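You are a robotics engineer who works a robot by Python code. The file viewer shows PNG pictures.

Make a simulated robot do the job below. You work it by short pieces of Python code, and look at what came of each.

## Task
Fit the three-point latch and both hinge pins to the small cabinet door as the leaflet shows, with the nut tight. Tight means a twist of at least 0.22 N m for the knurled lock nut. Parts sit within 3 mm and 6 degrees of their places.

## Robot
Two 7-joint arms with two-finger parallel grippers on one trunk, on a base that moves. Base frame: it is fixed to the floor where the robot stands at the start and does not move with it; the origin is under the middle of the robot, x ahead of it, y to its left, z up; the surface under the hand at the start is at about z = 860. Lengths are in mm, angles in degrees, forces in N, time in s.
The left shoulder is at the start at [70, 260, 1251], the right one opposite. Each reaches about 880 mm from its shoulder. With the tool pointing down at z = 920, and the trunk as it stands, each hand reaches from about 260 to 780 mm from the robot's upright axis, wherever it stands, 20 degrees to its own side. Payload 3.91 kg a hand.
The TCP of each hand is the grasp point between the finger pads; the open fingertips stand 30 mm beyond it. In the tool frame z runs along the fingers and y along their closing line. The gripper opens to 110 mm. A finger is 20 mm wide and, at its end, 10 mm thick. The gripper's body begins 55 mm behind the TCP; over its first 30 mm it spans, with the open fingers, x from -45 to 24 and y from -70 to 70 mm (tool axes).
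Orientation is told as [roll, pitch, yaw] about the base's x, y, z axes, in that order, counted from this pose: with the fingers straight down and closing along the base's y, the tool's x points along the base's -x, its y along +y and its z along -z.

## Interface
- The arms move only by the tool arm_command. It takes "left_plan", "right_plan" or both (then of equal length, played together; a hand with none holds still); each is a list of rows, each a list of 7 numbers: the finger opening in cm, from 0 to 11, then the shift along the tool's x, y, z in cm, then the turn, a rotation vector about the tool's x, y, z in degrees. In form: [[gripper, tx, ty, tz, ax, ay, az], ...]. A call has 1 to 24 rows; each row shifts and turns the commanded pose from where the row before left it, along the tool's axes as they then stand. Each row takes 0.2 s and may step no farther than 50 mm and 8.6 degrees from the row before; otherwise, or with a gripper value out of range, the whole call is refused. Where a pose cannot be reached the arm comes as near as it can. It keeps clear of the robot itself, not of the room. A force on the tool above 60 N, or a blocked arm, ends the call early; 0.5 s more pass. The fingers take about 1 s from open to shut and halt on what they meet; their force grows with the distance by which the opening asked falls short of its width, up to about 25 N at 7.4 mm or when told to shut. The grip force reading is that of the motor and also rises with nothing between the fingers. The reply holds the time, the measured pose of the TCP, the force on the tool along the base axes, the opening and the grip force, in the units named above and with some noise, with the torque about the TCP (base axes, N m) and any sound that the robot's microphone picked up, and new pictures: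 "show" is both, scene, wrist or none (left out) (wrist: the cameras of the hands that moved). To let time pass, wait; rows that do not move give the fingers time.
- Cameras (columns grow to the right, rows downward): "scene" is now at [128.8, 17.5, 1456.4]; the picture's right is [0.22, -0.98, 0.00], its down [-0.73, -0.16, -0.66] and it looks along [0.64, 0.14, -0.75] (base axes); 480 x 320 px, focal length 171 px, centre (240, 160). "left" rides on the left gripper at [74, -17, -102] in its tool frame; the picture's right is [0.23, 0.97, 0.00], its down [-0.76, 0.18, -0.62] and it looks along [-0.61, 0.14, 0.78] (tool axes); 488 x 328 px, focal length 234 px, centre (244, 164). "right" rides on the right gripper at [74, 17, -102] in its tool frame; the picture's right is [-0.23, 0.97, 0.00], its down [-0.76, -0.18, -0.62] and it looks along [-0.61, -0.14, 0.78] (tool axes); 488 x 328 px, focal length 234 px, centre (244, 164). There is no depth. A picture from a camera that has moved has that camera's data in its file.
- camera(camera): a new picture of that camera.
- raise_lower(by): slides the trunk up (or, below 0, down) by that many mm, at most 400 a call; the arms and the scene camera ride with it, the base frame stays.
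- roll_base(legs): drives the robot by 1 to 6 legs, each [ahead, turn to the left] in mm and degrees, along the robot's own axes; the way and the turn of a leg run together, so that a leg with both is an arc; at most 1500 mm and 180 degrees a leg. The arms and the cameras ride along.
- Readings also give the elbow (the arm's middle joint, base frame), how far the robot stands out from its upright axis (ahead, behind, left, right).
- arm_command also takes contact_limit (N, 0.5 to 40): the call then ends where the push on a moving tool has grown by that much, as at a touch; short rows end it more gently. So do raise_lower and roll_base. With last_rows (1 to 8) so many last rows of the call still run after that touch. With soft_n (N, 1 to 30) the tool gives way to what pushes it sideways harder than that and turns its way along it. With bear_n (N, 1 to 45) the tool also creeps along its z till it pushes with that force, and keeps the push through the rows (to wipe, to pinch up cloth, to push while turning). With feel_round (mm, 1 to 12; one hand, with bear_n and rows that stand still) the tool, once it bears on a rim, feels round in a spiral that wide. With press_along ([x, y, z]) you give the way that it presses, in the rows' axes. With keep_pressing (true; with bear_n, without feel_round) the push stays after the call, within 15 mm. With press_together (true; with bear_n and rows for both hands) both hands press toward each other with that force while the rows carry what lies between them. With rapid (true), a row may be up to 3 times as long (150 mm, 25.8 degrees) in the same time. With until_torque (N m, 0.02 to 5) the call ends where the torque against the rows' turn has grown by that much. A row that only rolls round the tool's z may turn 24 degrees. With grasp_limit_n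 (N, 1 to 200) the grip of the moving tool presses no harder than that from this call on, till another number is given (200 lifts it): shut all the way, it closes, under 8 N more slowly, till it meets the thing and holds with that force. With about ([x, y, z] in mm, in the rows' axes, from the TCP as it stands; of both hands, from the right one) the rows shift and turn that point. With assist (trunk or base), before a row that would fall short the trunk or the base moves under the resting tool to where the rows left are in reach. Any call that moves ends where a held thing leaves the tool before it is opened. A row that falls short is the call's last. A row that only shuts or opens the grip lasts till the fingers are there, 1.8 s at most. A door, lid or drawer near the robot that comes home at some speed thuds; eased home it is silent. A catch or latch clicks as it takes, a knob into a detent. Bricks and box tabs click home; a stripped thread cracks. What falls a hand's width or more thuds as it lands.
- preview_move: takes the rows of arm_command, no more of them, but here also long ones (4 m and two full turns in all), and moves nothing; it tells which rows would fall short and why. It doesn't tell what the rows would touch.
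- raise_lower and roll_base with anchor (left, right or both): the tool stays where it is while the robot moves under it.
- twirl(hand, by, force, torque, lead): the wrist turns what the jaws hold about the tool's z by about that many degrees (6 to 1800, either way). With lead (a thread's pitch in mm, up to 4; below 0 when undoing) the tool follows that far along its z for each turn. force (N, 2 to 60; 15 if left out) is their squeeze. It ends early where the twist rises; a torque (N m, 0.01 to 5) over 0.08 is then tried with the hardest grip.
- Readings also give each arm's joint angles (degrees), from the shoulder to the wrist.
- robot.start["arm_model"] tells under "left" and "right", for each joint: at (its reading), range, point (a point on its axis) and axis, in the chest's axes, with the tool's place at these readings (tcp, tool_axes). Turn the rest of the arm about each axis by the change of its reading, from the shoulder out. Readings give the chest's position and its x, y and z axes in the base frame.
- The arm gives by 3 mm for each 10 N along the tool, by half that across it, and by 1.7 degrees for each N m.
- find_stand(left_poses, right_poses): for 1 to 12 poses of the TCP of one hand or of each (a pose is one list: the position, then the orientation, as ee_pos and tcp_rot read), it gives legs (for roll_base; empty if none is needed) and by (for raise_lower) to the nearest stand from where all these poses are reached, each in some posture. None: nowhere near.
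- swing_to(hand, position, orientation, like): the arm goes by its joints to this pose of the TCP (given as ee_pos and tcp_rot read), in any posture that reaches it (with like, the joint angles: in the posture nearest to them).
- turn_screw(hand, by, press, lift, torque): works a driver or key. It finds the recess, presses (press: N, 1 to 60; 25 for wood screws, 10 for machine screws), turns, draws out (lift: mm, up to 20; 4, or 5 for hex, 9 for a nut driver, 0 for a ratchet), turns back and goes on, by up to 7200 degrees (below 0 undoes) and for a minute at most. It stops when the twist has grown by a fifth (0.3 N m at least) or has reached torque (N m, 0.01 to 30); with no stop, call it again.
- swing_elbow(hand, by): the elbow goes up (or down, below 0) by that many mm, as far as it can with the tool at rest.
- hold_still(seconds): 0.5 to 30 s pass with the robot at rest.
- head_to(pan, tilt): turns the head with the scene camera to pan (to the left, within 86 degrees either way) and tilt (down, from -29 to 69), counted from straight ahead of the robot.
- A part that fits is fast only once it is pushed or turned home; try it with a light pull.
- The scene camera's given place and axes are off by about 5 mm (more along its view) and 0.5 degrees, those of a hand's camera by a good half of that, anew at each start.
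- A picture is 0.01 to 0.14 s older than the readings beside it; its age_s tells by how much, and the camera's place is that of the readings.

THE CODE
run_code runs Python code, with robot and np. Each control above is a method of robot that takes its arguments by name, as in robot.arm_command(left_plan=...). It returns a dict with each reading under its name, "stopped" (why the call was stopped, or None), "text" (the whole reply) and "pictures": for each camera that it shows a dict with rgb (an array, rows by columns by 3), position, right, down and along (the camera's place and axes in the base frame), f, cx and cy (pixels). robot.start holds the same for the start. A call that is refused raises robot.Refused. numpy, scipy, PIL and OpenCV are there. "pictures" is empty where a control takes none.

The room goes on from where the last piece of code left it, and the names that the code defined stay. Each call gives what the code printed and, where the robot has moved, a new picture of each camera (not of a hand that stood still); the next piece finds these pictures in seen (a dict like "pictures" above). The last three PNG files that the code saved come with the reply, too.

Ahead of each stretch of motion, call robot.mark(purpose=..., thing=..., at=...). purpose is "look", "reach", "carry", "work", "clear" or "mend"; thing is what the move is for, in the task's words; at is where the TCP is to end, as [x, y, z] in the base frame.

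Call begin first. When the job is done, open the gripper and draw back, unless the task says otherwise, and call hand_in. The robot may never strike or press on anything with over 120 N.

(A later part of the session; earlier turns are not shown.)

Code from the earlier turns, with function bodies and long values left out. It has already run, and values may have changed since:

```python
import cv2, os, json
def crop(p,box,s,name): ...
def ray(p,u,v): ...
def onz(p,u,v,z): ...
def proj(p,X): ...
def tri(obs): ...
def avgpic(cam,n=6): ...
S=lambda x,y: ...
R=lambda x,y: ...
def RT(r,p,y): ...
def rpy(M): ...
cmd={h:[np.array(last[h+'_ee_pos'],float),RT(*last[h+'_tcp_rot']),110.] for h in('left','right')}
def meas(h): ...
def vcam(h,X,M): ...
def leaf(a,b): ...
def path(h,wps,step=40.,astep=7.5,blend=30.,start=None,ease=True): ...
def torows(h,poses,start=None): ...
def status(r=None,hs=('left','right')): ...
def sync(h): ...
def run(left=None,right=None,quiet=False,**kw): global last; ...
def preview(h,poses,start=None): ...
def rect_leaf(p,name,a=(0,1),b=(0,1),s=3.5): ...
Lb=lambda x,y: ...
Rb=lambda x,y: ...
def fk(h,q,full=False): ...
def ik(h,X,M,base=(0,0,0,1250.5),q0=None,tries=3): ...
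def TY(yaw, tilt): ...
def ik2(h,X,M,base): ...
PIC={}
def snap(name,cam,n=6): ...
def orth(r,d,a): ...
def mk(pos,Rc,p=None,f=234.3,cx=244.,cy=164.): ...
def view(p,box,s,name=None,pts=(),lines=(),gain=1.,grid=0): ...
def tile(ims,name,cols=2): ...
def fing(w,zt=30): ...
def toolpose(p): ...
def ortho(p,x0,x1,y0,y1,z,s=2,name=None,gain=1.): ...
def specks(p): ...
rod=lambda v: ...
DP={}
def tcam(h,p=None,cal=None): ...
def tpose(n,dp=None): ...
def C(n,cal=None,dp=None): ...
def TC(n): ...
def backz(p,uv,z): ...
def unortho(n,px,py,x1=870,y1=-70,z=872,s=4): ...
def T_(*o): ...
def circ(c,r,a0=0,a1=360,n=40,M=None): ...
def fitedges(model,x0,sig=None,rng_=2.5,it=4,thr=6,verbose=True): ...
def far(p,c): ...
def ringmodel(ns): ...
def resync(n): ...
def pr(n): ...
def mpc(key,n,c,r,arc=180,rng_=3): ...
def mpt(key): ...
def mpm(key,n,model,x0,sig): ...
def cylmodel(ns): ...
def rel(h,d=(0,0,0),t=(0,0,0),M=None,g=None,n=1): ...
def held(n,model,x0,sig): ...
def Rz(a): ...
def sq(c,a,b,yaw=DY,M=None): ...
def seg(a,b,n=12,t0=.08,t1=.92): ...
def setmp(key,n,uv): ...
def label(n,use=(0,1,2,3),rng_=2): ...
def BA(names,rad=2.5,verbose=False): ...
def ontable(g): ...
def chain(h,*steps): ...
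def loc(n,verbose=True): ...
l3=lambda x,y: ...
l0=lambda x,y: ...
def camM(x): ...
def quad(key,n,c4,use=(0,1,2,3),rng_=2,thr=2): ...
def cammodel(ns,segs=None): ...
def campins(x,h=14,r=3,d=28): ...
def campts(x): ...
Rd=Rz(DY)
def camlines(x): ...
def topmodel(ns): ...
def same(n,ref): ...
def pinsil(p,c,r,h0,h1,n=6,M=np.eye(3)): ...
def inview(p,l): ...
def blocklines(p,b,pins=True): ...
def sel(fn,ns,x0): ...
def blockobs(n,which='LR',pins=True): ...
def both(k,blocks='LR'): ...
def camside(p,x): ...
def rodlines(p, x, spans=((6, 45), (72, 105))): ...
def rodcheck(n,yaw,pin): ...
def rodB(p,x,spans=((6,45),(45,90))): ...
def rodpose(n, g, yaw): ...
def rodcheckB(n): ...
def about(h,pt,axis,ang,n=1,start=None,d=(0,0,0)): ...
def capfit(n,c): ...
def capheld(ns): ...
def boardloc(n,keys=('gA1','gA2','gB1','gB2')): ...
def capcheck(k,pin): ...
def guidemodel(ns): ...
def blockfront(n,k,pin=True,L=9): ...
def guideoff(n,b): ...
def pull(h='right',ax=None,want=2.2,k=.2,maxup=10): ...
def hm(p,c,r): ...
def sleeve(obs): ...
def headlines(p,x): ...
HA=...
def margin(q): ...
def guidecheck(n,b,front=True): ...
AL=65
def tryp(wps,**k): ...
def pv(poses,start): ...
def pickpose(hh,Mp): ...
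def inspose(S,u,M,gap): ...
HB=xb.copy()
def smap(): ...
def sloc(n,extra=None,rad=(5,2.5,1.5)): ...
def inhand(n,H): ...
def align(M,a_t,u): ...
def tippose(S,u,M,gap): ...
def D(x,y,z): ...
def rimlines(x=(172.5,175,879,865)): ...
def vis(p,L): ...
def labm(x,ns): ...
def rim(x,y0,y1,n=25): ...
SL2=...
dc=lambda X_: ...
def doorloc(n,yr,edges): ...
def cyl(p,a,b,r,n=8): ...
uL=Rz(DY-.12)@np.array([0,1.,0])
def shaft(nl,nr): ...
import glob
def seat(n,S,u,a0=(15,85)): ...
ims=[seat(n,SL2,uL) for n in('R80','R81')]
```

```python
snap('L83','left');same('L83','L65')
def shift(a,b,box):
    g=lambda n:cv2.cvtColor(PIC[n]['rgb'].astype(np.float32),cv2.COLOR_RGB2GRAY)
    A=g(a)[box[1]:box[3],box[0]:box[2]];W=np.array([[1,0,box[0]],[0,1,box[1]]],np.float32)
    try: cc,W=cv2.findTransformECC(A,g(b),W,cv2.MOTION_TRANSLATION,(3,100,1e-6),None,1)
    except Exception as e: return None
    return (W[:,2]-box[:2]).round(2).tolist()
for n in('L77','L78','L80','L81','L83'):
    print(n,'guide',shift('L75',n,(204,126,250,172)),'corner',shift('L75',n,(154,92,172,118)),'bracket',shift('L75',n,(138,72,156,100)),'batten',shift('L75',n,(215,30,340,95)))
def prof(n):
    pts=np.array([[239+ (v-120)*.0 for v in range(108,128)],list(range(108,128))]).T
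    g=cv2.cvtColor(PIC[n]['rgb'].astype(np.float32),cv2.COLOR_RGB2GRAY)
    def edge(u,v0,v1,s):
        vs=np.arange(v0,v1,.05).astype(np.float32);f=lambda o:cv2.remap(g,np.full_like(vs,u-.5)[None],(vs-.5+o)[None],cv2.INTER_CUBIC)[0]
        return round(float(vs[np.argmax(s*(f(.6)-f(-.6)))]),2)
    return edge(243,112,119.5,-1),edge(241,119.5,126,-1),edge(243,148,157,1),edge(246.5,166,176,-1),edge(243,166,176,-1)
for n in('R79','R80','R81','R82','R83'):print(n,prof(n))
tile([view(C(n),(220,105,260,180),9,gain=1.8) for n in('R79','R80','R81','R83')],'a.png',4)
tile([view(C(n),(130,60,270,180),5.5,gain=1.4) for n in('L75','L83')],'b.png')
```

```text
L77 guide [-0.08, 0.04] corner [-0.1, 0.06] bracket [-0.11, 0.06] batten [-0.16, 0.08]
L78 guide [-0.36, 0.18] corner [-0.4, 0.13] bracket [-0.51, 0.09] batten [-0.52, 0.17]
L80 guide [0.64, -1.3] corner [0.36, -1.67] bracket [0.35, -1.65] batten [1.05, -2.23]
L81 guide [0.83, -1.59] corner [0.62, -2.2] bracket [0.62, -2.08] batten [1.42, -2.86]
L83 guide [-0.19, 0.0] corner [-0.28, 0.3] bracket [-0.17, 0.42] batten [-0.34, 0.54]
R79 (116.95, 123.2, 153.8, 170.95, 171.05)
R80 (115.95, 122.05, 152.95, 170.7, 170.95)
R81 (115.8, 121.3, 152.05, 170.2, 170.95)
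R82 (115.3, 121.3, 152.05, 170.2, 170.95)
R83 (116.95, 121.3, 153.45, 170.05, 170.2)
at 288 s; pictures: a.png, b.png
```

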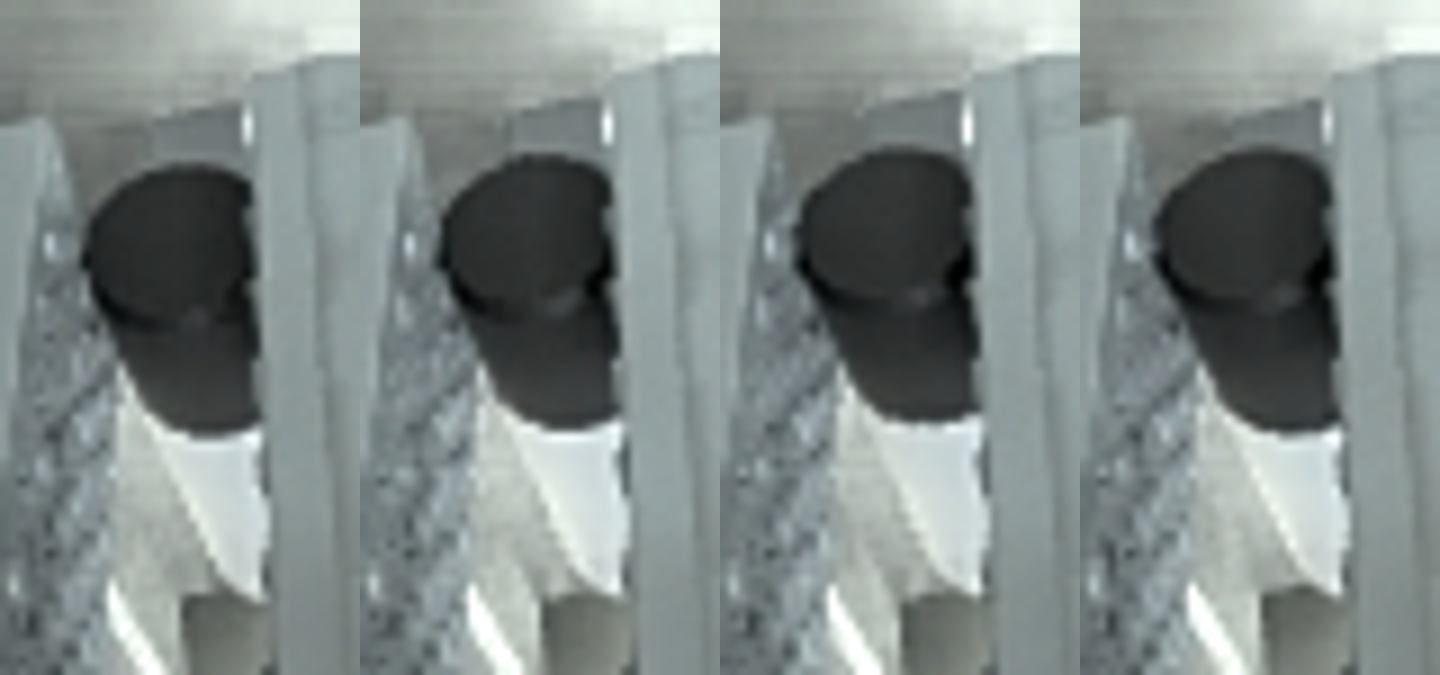

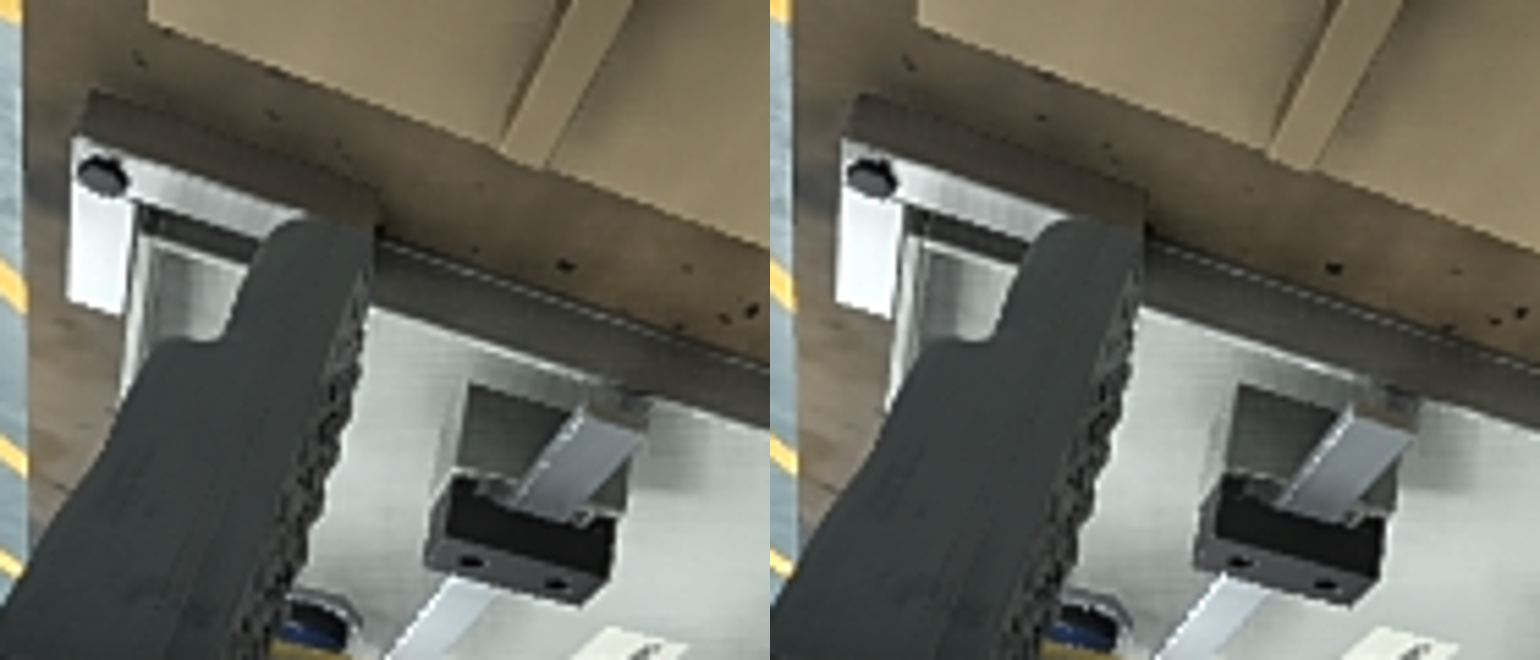

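```python
r=run(right=chain('right',dict(d=-uL*1.6+Rd@[-.3,0,-.9]),dict(n=3)));print(r.get('heard'))
snap('R84','right');Ls=doorloc('R84',[(5,60)],(0,2,3));print(prof('R84'))
tile([view(C(n),(220,105,260,180),9,gain=1.8) for n in('R79','R81','R83','R84')],'a.png',4)
for n in('R80','R81','R82','R83','R84'): print(n,shift('R79',n,(270,0,335,18)),shift('R79',n,(375,108,465,170)))
```

```text
t 288.8 stopped None
right pos [716.8, 244.3, 908.3] rot [-0.1, -24.9, 83.8] F [-0.2, -0.4, 0.4] T [0.0, 0.02, 0.01] w 12.6 gf 25.1
  >> left_mean force: [-0.21, 0.19, 0.02]
  >> right_mean force: [-0.02, -0.11, -0.41]
  >> right joints allow a turn about the tool's z of: [90.0, -290.0]
None
fit [-0.44, 0.05, -0.21, 0.0, -0.0, -0.01] n 19 / 29 med px 0.09
R84 tool [715.58, 244.89, 909.32] [-0.02, -24.87, 83.87]
tool door [151.29, 86.61, 909.32] top [151.19, 94.47, 886.3] tip [151.21, 148.71, 886.43]
(118.05, 121.2, 154.95, 171.2, 171.05)
R80 [-0.35, -2.92] [1.15, -0.4]
R81 [-0.38, -4.9] [1.54, -0.81]
R82 [-0.17, -4.67] [1.54, -0.79]
R83 [0.21, -0.1] [-0.24, -0.57]
R84 [0.01, 3.65] [-1.33, 0.63]
at 289 s; pictures: scene, a.png
```

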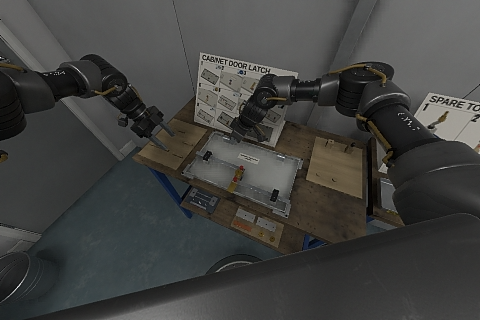

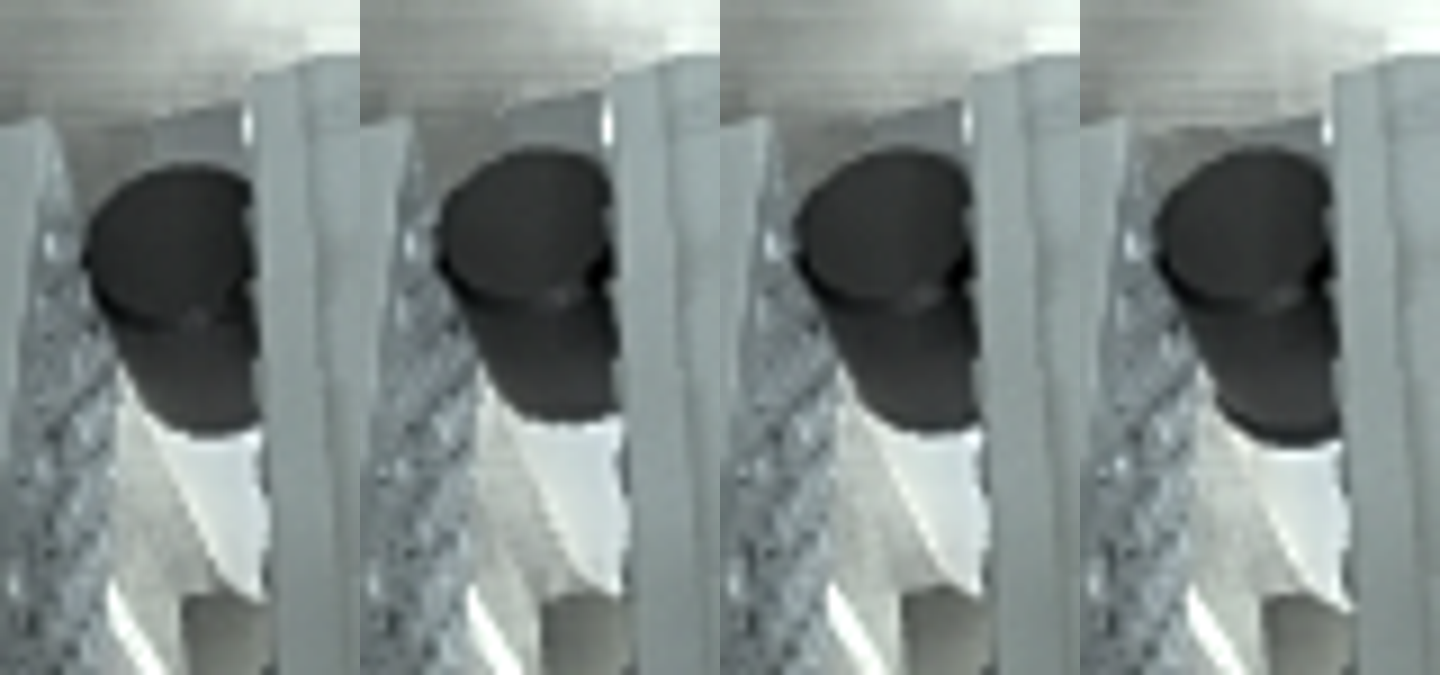

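```python
tile([view(C('L65'),(380,130,488,250),7,gain=1.3).rotate(180),view(C('L2'),(0,0,488,240),2,gain=1.3).rotate(180)],'a.png')
tile([view(C('L1'),(420,20,488,140),7,gain=1.3).rotate(180),view(C('R75'),(40,170,130,235),9,gain=1.3).rotate(180)],'b.png')
```

```text
at 289 s; pictures: a.png, b.png
```

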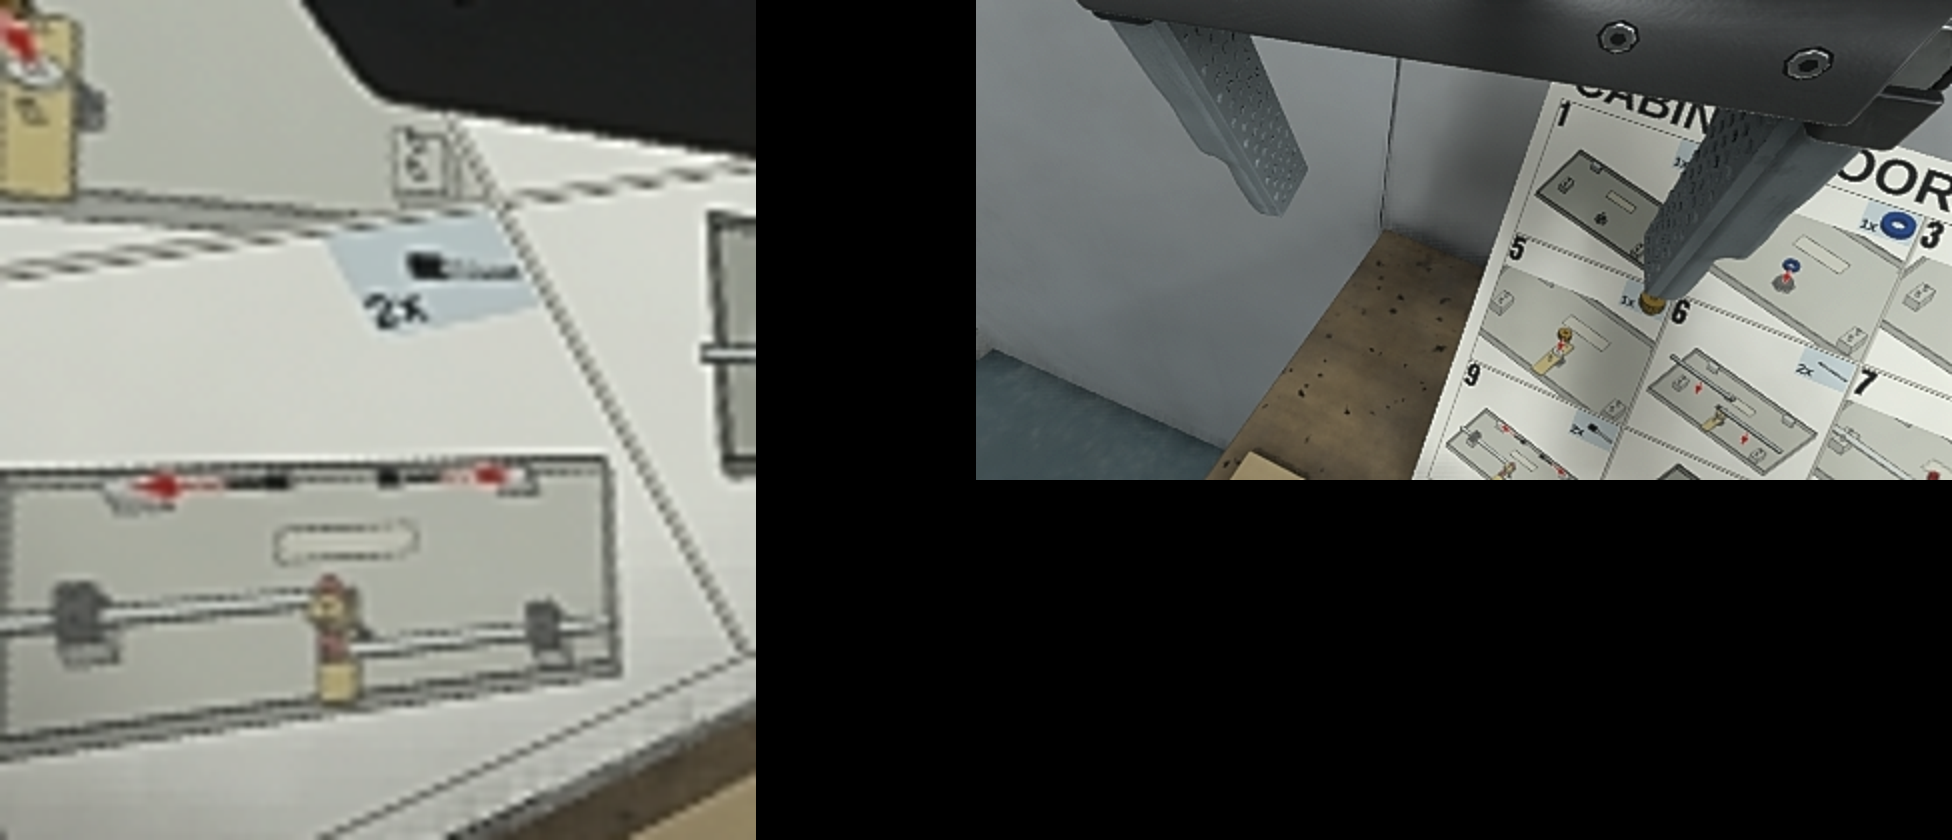

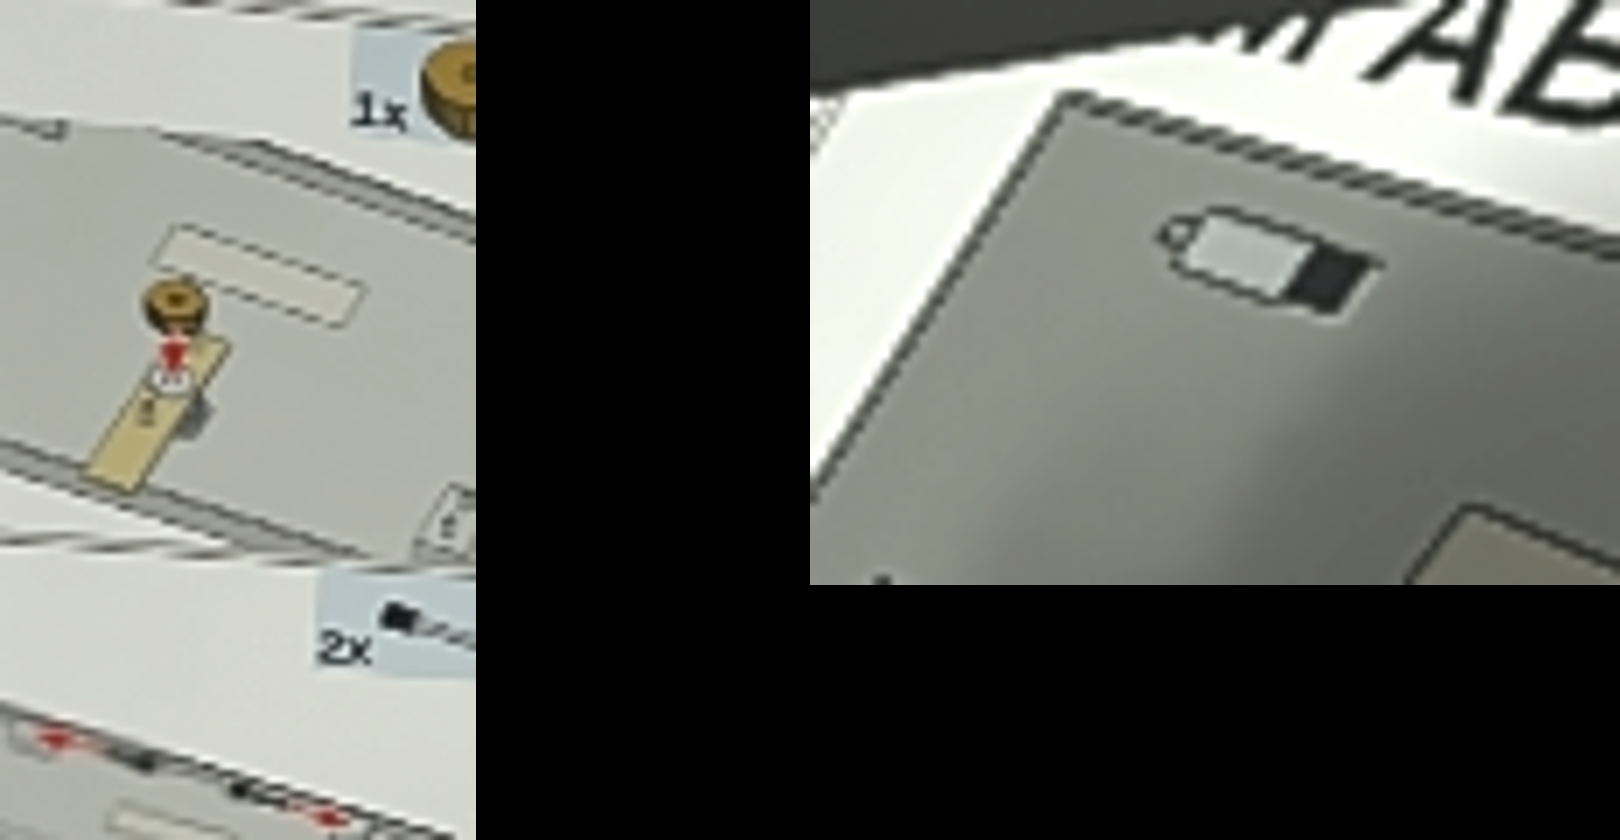

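```python
resync('R84');X0=cmd['right'][0].copy()
robot.mark(purpose='work',thing='first hinge pin',at=[float(v) for v in X0-uL*13+[0,0,1.8]])
r=run(right=chain('right',dict(d=-uL*6,n=2),dict(g=17.5),dict(d=-uL*21+[0,0,1.8],n=2),dict(n=1)))
snap('R85','right');Ls=doorloc('R85',[(-10,55)],(0,2,3))
X,M=tpose('R85');print('corner',dc(X+M@[-9.5,0,30.5]))
p=C('R85');Mx=np.c_[np.cross(uL,[0,0,1.]),[0,0,1.],-uL]
view(p,(205,100,285,190),9,'a.png',gain=1.8,lines=[circ(SL2[:3]-uL*(8.5+15.5),6.7,0,360,24,M=Mx)])
```

```text
t 290.4 stopped None
right pos [711.5, 215.5, 910.8] rot [-0.2, -24.8, 83.7] F [0.3, -0.8, 0.2] T [0.0, -0.01, -0.01] w 17.5 gf 0.0
  >> right joints allow a turn about the tool's z of: [90.0, -280.0]
fit [-2.03, -1.51, -0.52, 0.0, 0.0, -0.0] n 60 / 60 med px 0.11
R85 tool [711.06, 214.47, 913.45] [-0.17, -24.81, 83.76]
tool door [150.02, 55.88, 913.45] top [150.0, 63.72, 890.43] tip [150.18, 117.97, 890.5]
corner [150.2  77.3 889.8]
at 290 s; pictures: scene, right, a.png
```

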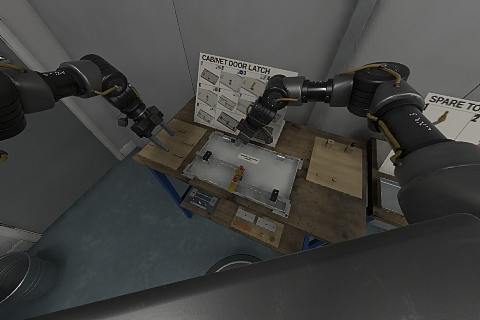

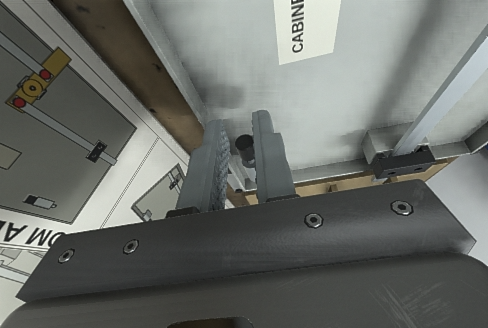

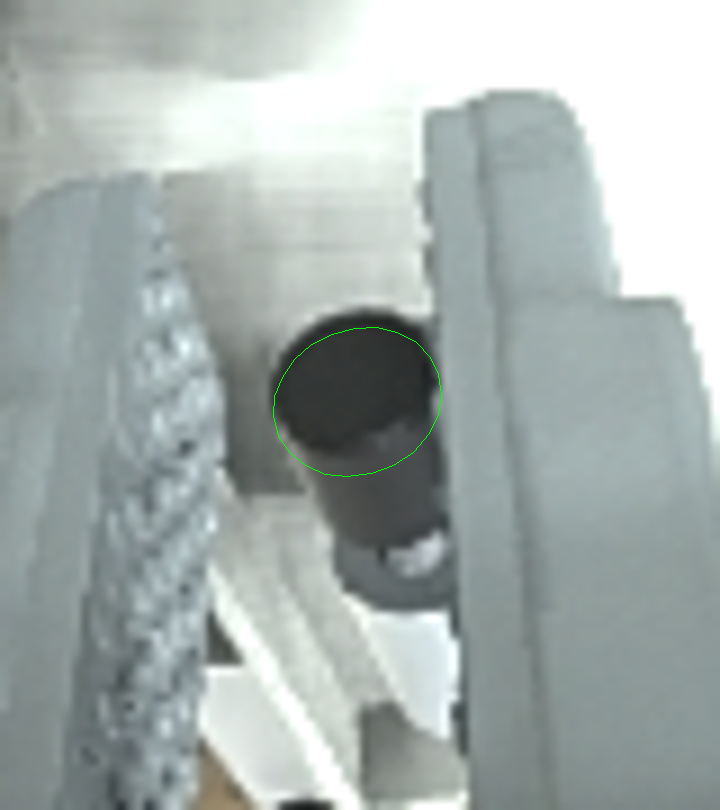

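```python
r=run(right=chain('right',dict(d=Rd@[.8,.5,-2.4],g=0),dict(n=1),dict(d=uL*20,n=6)),contact_limit=5);print(r.get('heard'))
snap('R86','right');Ls=doorloc('R86',[(-5,55)],(0,2,3));X,M=tpose('R86');print('corner',dc(X+M@[-9.5,0,30.5]))
pa=[float(v) for v in cmd['right'][1].T@uL]
r=run(right=chain('right',dict(d=uL*7,n=4),dict(n=6)),bear_n=30,press_along=pa);print(r.get('heard'))
snap('R87','right');Ls=doorloc('R87',[(-5,55)],(0,2,3));X,M=tpose('R87');print('corner',dc(X+M@[-9.5,0,30.5]))
snap('L87','left');same('L87','L65')
view(C('L87'),(245,155,310,205),13,'a.png',gain=1.2)
```

```text
t 292.8 stopped stopped in row 8 (right hand): the force on the tool changed by as much as was asked; the commanded pose now lies on the row's line, as far along as the tool got
right pos [715.6, 230.4, 908.5] rot [0.0, -24.4, 83.5] F [0.9, -1.1, 0.3] T [-0.05, -0.02, -0.05] w 0.0 gf 19.2
  >> right joints allow a turn about the tool's z of: [90.0, -290.0]
  >> stopped in row 8 (right hand): the force on the tool changed by as much as was asked; the commanded pose now lies on the row's line, as far along as the tool got
None
fit [-0.36, -1.42, 0.14, 0.0, 0.0, -0.01] n 41 / 41 med px 0.08
R86 tool [714.65, 230.36, 909.72] [0.1, -24.29, 83.71]
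tool door [151.9, 72.06, 909.72] top [151.77, 79.69, 886.62] tip [151.88, 133.93, 886.2]
corner [151.9  93.3 885.8]
t 294.9 stopped None
right pos [717.6, 234.2, 905.4] rot [-0.2, -22.8, 83.7] F [-2.5, -31.0, -0.5] T [-0.7, 0.04, -0.04] w 0.0 gf 20.0
  >> left_mean force: [0.13, -0.04, -0.12]
  >> right_mean force: [-3.27, -30.9, -0.05]
  >> right joints allow a turn about the tool's z of: [90.0, -290.0]
None
fit [-1.65, 0.31, 4.79, -0.0, 0.0, -0.0] n 28 / 39 med px 0.1
R87 tool [717.06, 233.68, 913.68] [-0.31, -22.76, 83.75]
tool door [153.94, 75.61, 913.68] top [153.98, 82.62, 890.39] tip [154.23, 136.83, 888.51]
corner [154.2  96.2 889.2]
at 295 s; pictures: scene, right, left, a.png
```

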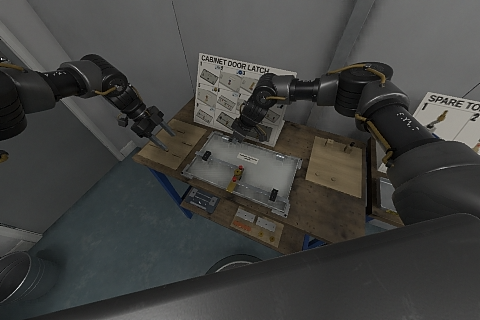

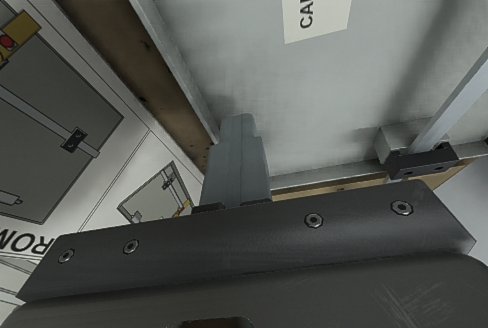

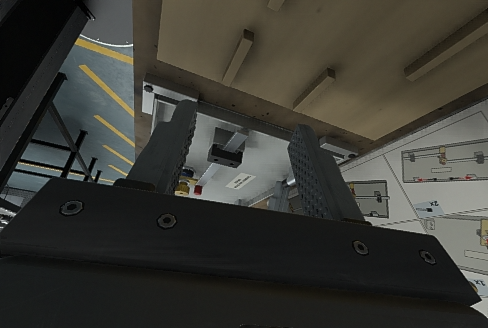

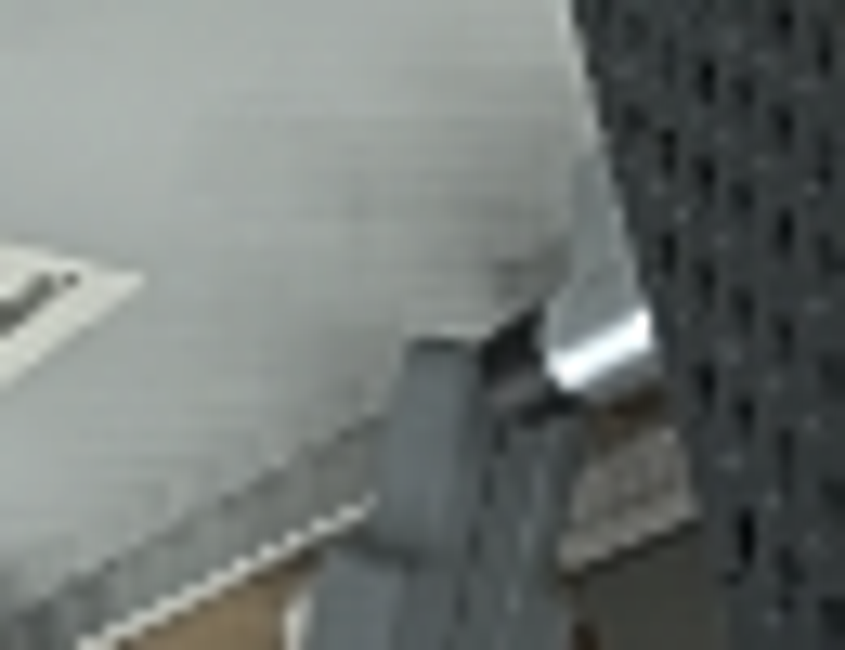

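```python
sync('right');X0=cmd['right'][0].copy()
robot.mark(purpose='clear',thing='first hinge pin',at=[float(v) for v in X0-uL*15+[0,0,14]])
r=run(right=chain('right',dict(d=-uL*22,n=3),dict(d=-uL*8+[0,0,10],g=30,n=2),dict(n=1)));print(r.get('heard'))
snap('R88','right');Ls=doorloc('R88',[(-10,55)],(0,2,3))
def seat2(n,S,u,box=(215,120,285,205)):
    p=C(n);Mx=np.c_[np.cross(u,[0,0,1.]),[0,0,1.],-u]
    def m(x):
        c=S[:3]+u*x[0]+Mx[:,0]*x[2]
        return [(p,circ(c-u*x[1],7,30,130,12,M=Mx)),(p,circ(c+u*30,7,25,80,8,M=Mx)),(p,circ(c-u*(x[1]+15.2),6.7,-130,0,12,M=Mx)),(p,seg(c+u*4+Mx[:,0]*7,c+u*28+Mx[:,0]*7,8))]
    x=fitedges(m,[0,0,0],[3,3,3],rng_=3,thr=3)
    return [view(p,box,10,gain=1.6,lines=[l[1] for l in m(x)]),view(p,box,10,gain=1.6)]
tile(seat2('R88',SL2,uL),'a.png')
snap('L88','left');same('L88','L65')
for n in('L88',):
    print(n,'guide',shift('L75',n,(204,126,250,172)),'corner',shift('L75',n,(154,92,172,118)),'bracket',shift('L75',n,(138,72,156,100)),'batten',shift('L75',n,(215,30,340,95)))
```

```text
t 296.6 stopped None
right pos [714.8, 218.7, 916.7] rot [0.0, -24.9, 83.7] F [-0.4, 0.0, 0.2] T [0.03, 0.04, 0.0] w 30.1 gf 0.1
  >> right joints allow a turn about the tool's z of: [90.0, -290.0]
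None
fit [0.15, -0.7, 0.24, -0.0, 0.0, 0.0] n 38 / 52 med px 0.12
R88 tool [715.87, 218.39, 918.62] [-0.05, -24.83, 83.85]
tool door [154.39, 60.28, 918.62] top [154.31, 68.13, 895.59] tip [154.36, 122.37, 895.68]
fit [1.15, 1.12, 3.42] n 39 / 40 med px 0.3
L88 guide [0.55, -0.12] corner [0.56, -0.05] bracket [0.03, -0.12] batten [-0.17, -0.06]
at 297 s; pictures: scene, right, left, a.png
```

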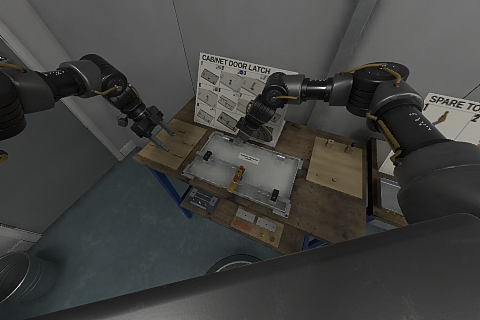

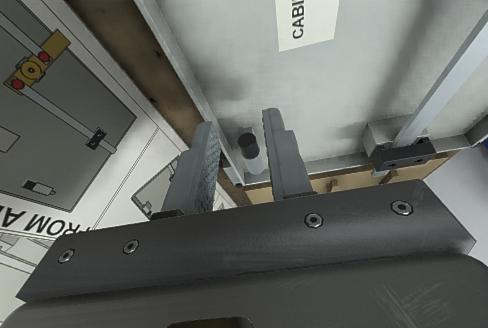

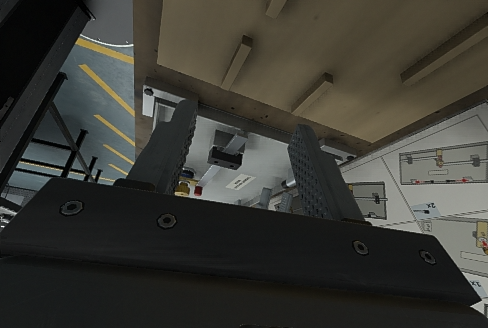

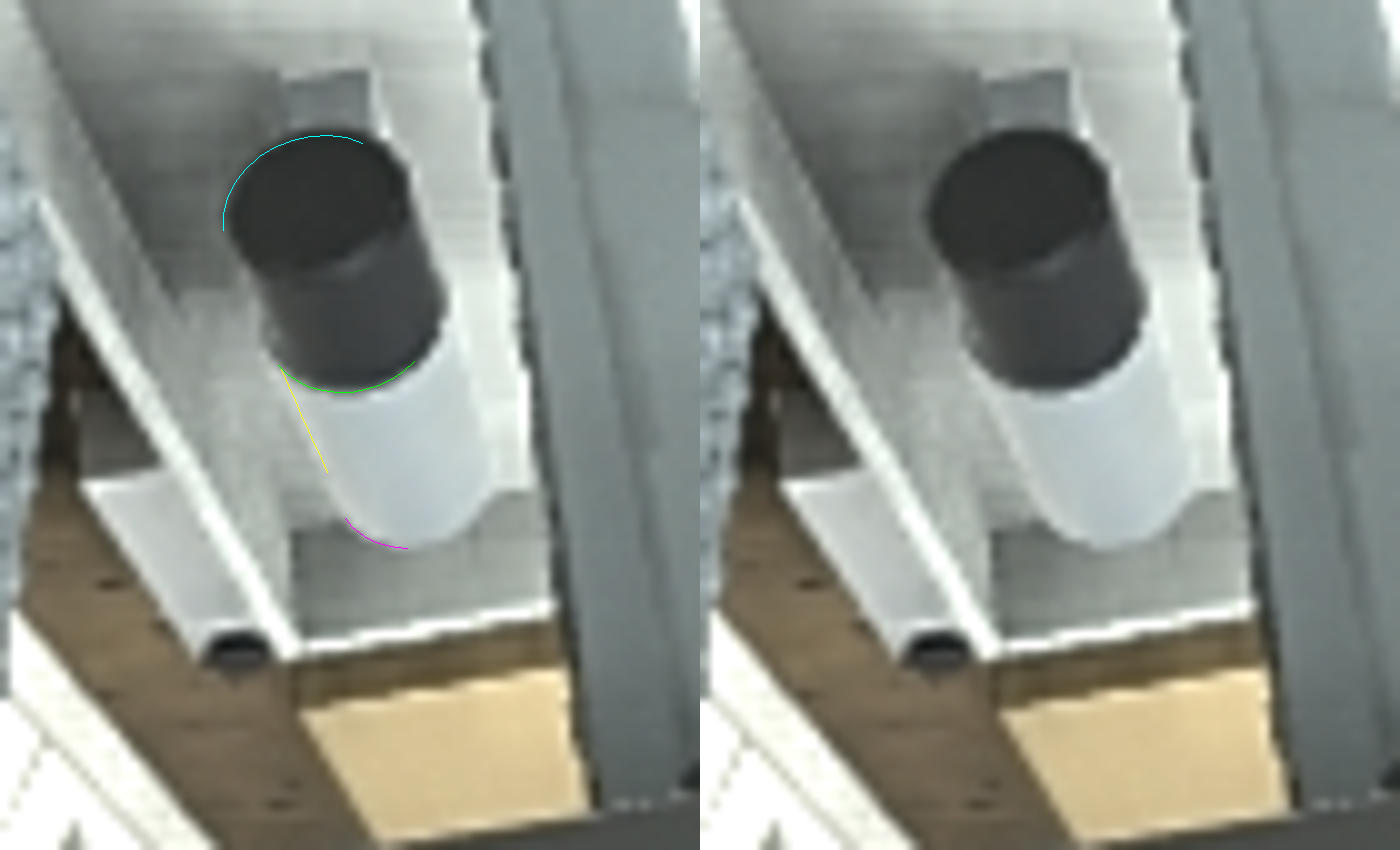

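```python
DP['R88']=np.array([-2.8,-.7,.2,0,0,0]);Ls=doorloc('R88',[(-10,55)],(0,2,3));tile(seat2('R88',SL2,uL),'a.png')
resync('R88');X0=cmd['right'][0].copy()
MA=TY(208,AL);gA=pickpose(HA,MA);preA=gA-24*MA[:,2]
PA=path('right',[(X0-uL*25+[0,0,35],None,30),((700,90,1000),TY(110,-10),30),((715,-130,1015),TY(170,32),30),(gA-55*MA[:,2]+[0,0,8],MA,30),(preA,MA,30)],step=47);PA+=[PA[-1]]*2
print(len(PA),pv(PA[::2]+[PA[-1]],None))
# clearance of the finger tips and body to holder B and pin A
for q,M,g_ in PA[-12:]: print(q.round(0),(q+M@[0,0,30]).round(0),min((q+M@[x,y,-55])[2] for x in(-45,24) for y in(-70,70)).round(0))
```

```text
fit [-2.91, -0.64, 0.62, -0.0, -0.0, 0.01] n 55 / 55 med px 0.1
R88 tool [712.81, 218.44, 918.99] [-0.05, -24.83, 83.85]
tool door [151.34, 60.01, 918.99] top [151.26, 67.86, 895.97] tip [151.3, 122.1, 896.05]
fit [1.61, 1.17, 0.48] n 39 / 40 med px 0.23
26 every row is in reach
[ 714. -121. 1014.] [ 729. -123.  988.] 1038.0
[ 719. -142. 1011.] [ 736. -143.  986.] 1029.0
[ 725. -162. 1003.] [ 744. -162.  980.] 1014.0
[ 731. -182.  995.] [ 752. -180.  974.] 1000.0
[ 738. -203.  988.] [ 760. -198.  968.] 986.0
[ 744. -223.  980.] [ 767. -216.  963.] 973.0
[ 750. -243.  973.] [ 774. -233.  957.] 961.0
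[ 757. -263.  965.] [ 781. -251.  952.] 949.0
[ 772. -262.  952.] [ 796. -249.  939.] 934.0
[ 783. -256.  942.] [ 807. -243.  929.] 924.0
[ 783. -256.  942.] [ 807. -243.  929.] 924.0
[ 783. -256.  942.] [ 807. -243.  929.] 924.0
at 297 s; pictures: scene, a.png
```

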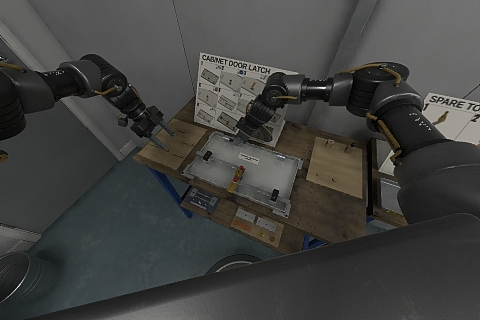

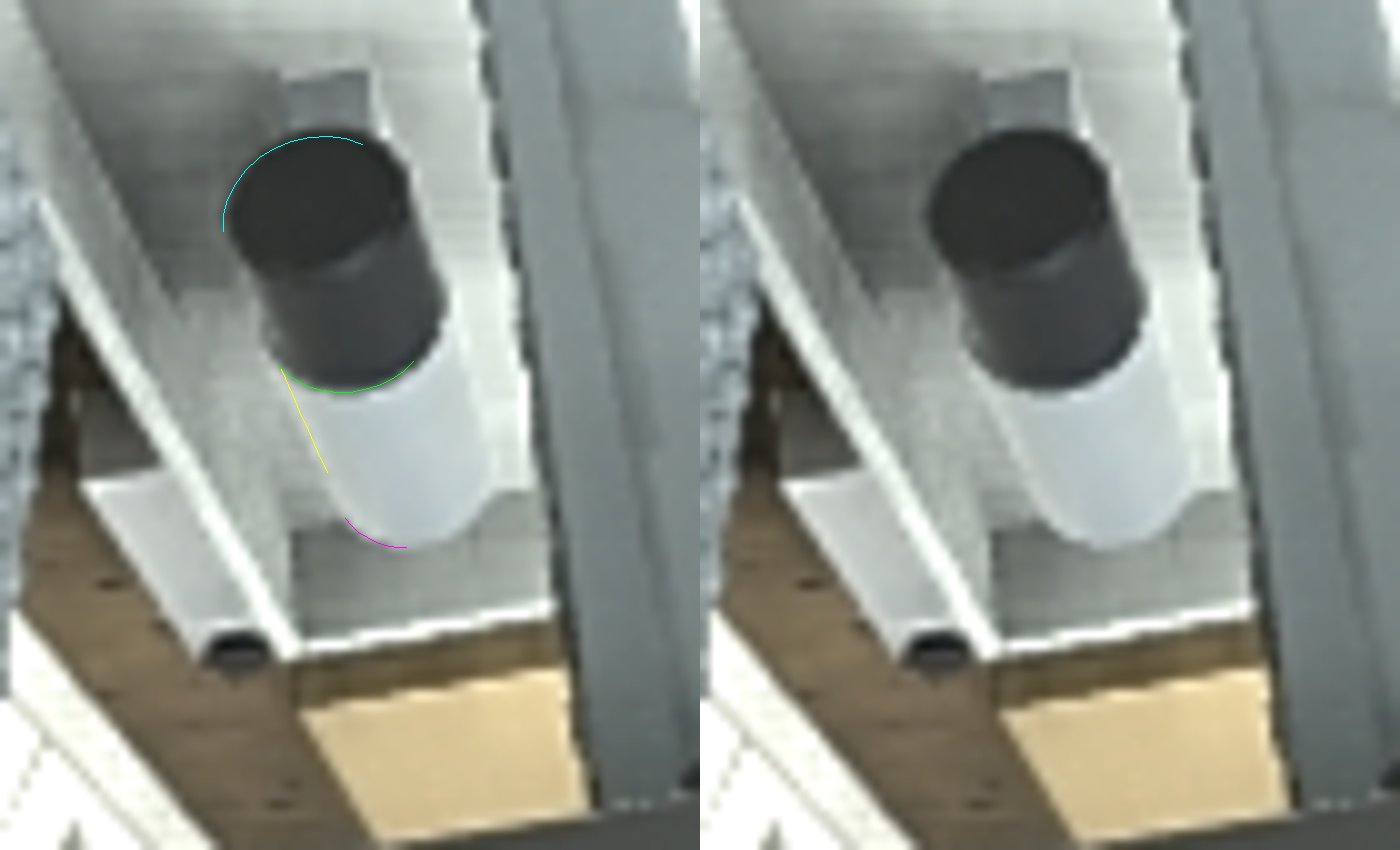

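```python
MA=TY(200,AL);gA=pickpose(HA,MA);preA=gA-20*MA[:,2]
PA=path('right',[(X0-uL*22+[0,0,30],TY(86,-23),30),((700,90,1000),TY(108,-10),30),((715,-130,1010),TY(168,34),30),(gA-50*MA[:,2]+[0,0,8],TY(198,62),30),(preA,MA,30)],step=47,astep=8);PA+=[PA[-1]]*2
t=pv(PA[:24],None);print(len(PA),t)
if 'every row' in t:
    robot.mark(purpose='reach',thing='second hinge pin',at=[float(v) for v in gA])
    r=run(right=PA)
    snap('R89','right');sloc('R89');print(preA)
    p=C('R89');xa=fitedges(lambda x:headlines(p,x),HA,[3,3,.01,.2,.3])
    view(p,(195,80,305,180),8,'a.png',lines=[l[1] for l in headlines(p,HA)],gain=1.6)
```

```text
23 every row is in reach
t 301.8 stopped None
right pos [783.0, -249.2, 939.2] rot [-0.2, 64.9, -160.5] F [-1.0, 0.4, 0.2] T [0.0, -0.03, -0.02] w 30.1 gf 0.0
  >> left_mean force: [-0.11, 0.0, -0.44]
  >> right_mean force: [0.15, -0.33, -0.07]
  >> right joints allow a turn about the tool's z of: [270.0, -70.0]
sloc R89 39 [-1.96, 0.29, -0.18, -0.06, -0.04, 0.08] med 0.07
R89 tool [782.74, -249.46, 940.76] [-0.25, 64.98, -160.44]
[ 784.1 -248.9  940.3]
fit [821.96, -235.2, 924.08, 6.84, 15.64] n 44 / 44 med px 0.08
at 302 s; pictures: scene, right, a.png
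```

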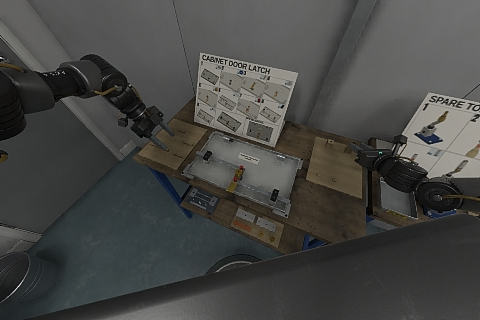

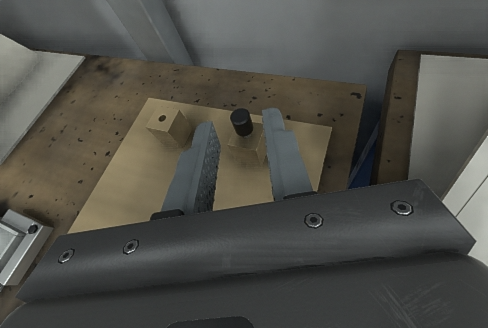

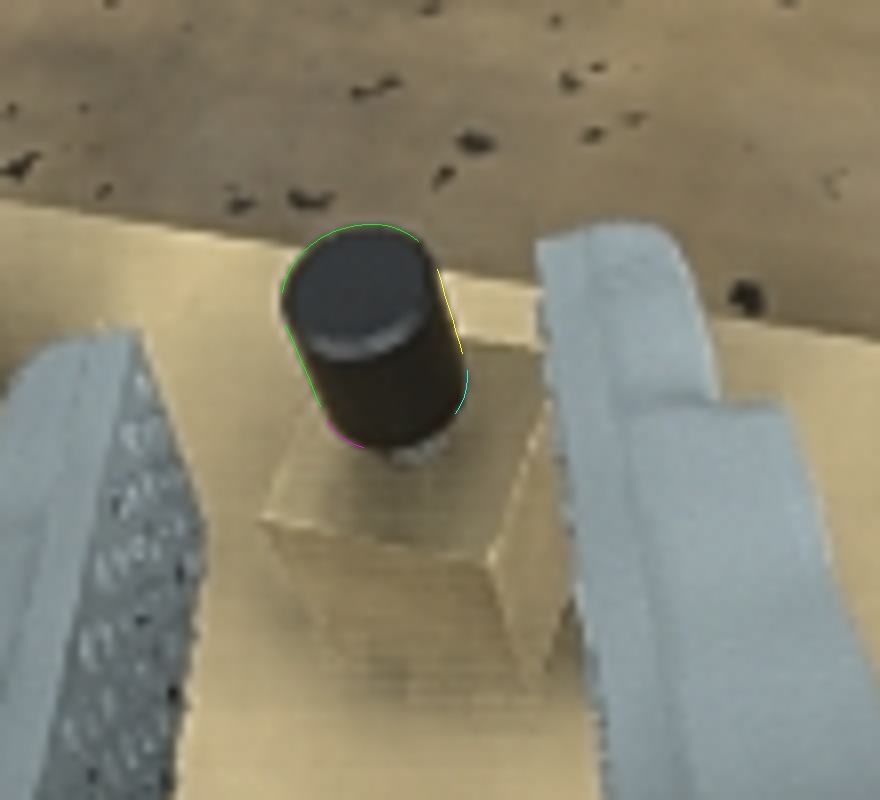

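```python
hb=fitedges(lambda x:[(p,circ([x[0],x[1],899.5],x[2],0,345,24))],[HB[0],HB[1],3.4],[3,3,1]);print('holder B hole - head',hb[:2]-HB[:2])
HA=fitedges(lambda x:[l for n in('R71','R72','R73','R89','R46','R47') if inview(C(n),HA[None,:3]) for l in headlines(C(n),x)],HA,[3,3,3,.3,.5])
def sq(x): return [np.array([x[0],x[1],899.5])+Rz(x[2])@[a*x[3],b*x[3],0] for a,b in((1,1),(1,-1),(-1,-1),(-1,1))]
sb=fitedges(lambda x:[(p,seg(sq(x)[i],sq(x)[(i+1)%4],10)) for i in range(4)],[hb[0],hb[1],-6,12],[3,3,5,3],thr=2)
sa=fitedges(lambda x:[(C(n),seg(sq(x)[i],sq(x)[(i+1)%4],10)) for n,ii in(('R89',(1,2)),('R71',(2,3)),('R72',(3,))) for i in ii],[HA[0],HA[1],sb[2],sb[3]],[3,3,.3,.05],thr=2)
print('holder A centre - head',sa[:2]-HA[:2])
tile([view(p,(135,95,285,180),6,lines=[sq(sb)+sq(sb)[:1],sq(sa)+sq(sa)[:1],circ([hb[0],hb[1],899.5],hb[2],0,360,24)],gain=1.6)],'b.png')
gA=pickpose(HA,MA);resync('R89')
P=path('right',[(gA,MA,24)],step=12);P+=[P[-1]]
r=run(right=P)
snap('R90','right');sloc('R90');print(gA,rpy(MA))
p=C('R90');X,M=tpose('R90');print('head top in tool',M.T@(HA[:3]-X),'want',MA.T@(HA[:3]-gA))
view(p,(195,90,305,190),6,'a.png',lines=[l[1] for l in headlines(p,HA)],gain=1.6)
```

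```text
fit [829.98, -155.23, 3.47] n 24 / 24 med px 0.03
holder B hole - head [0.3 0. ]
fit [821.99, -235.07, 924.05, 6.95, 15.77] n 255 / 264 med px 0.11
fit [829.93, -155.28, -6.43, 11.94] n 38 / 40 med px 0.15
fit [821.96, -235.08, -6.3, 11.88] n 45 / 50 med px 0.2
holder A centre - head [-0. -0.]
t 303.3 stopped None
right pos [802.1, -241.9, 928.6] rot [-0.2, 65.0, -160.0] F [-0.3, 0.1, 0.2] T [-0.03, -0.01, -0.01] w 24.9 gf 0.1
  >> right joints allow a turn about the tool's z of: [270.0, -70.0]
sloc R90 39 [-1.72, 0.22, -0.57, -0.03, 0.1, 0.03] med 0.06
R90 tool [801.49, -242.67, 929.11] [-0.12, 64.94, -159.88]
[ 801.1 -242.7  931.8] [   0.   65. -160.]
head top in tool [ 4.7 -0.  22. ] want [ 2.4 -0.  23.4]
at 303 s; pictures: scene, right, b.png, a.png
```

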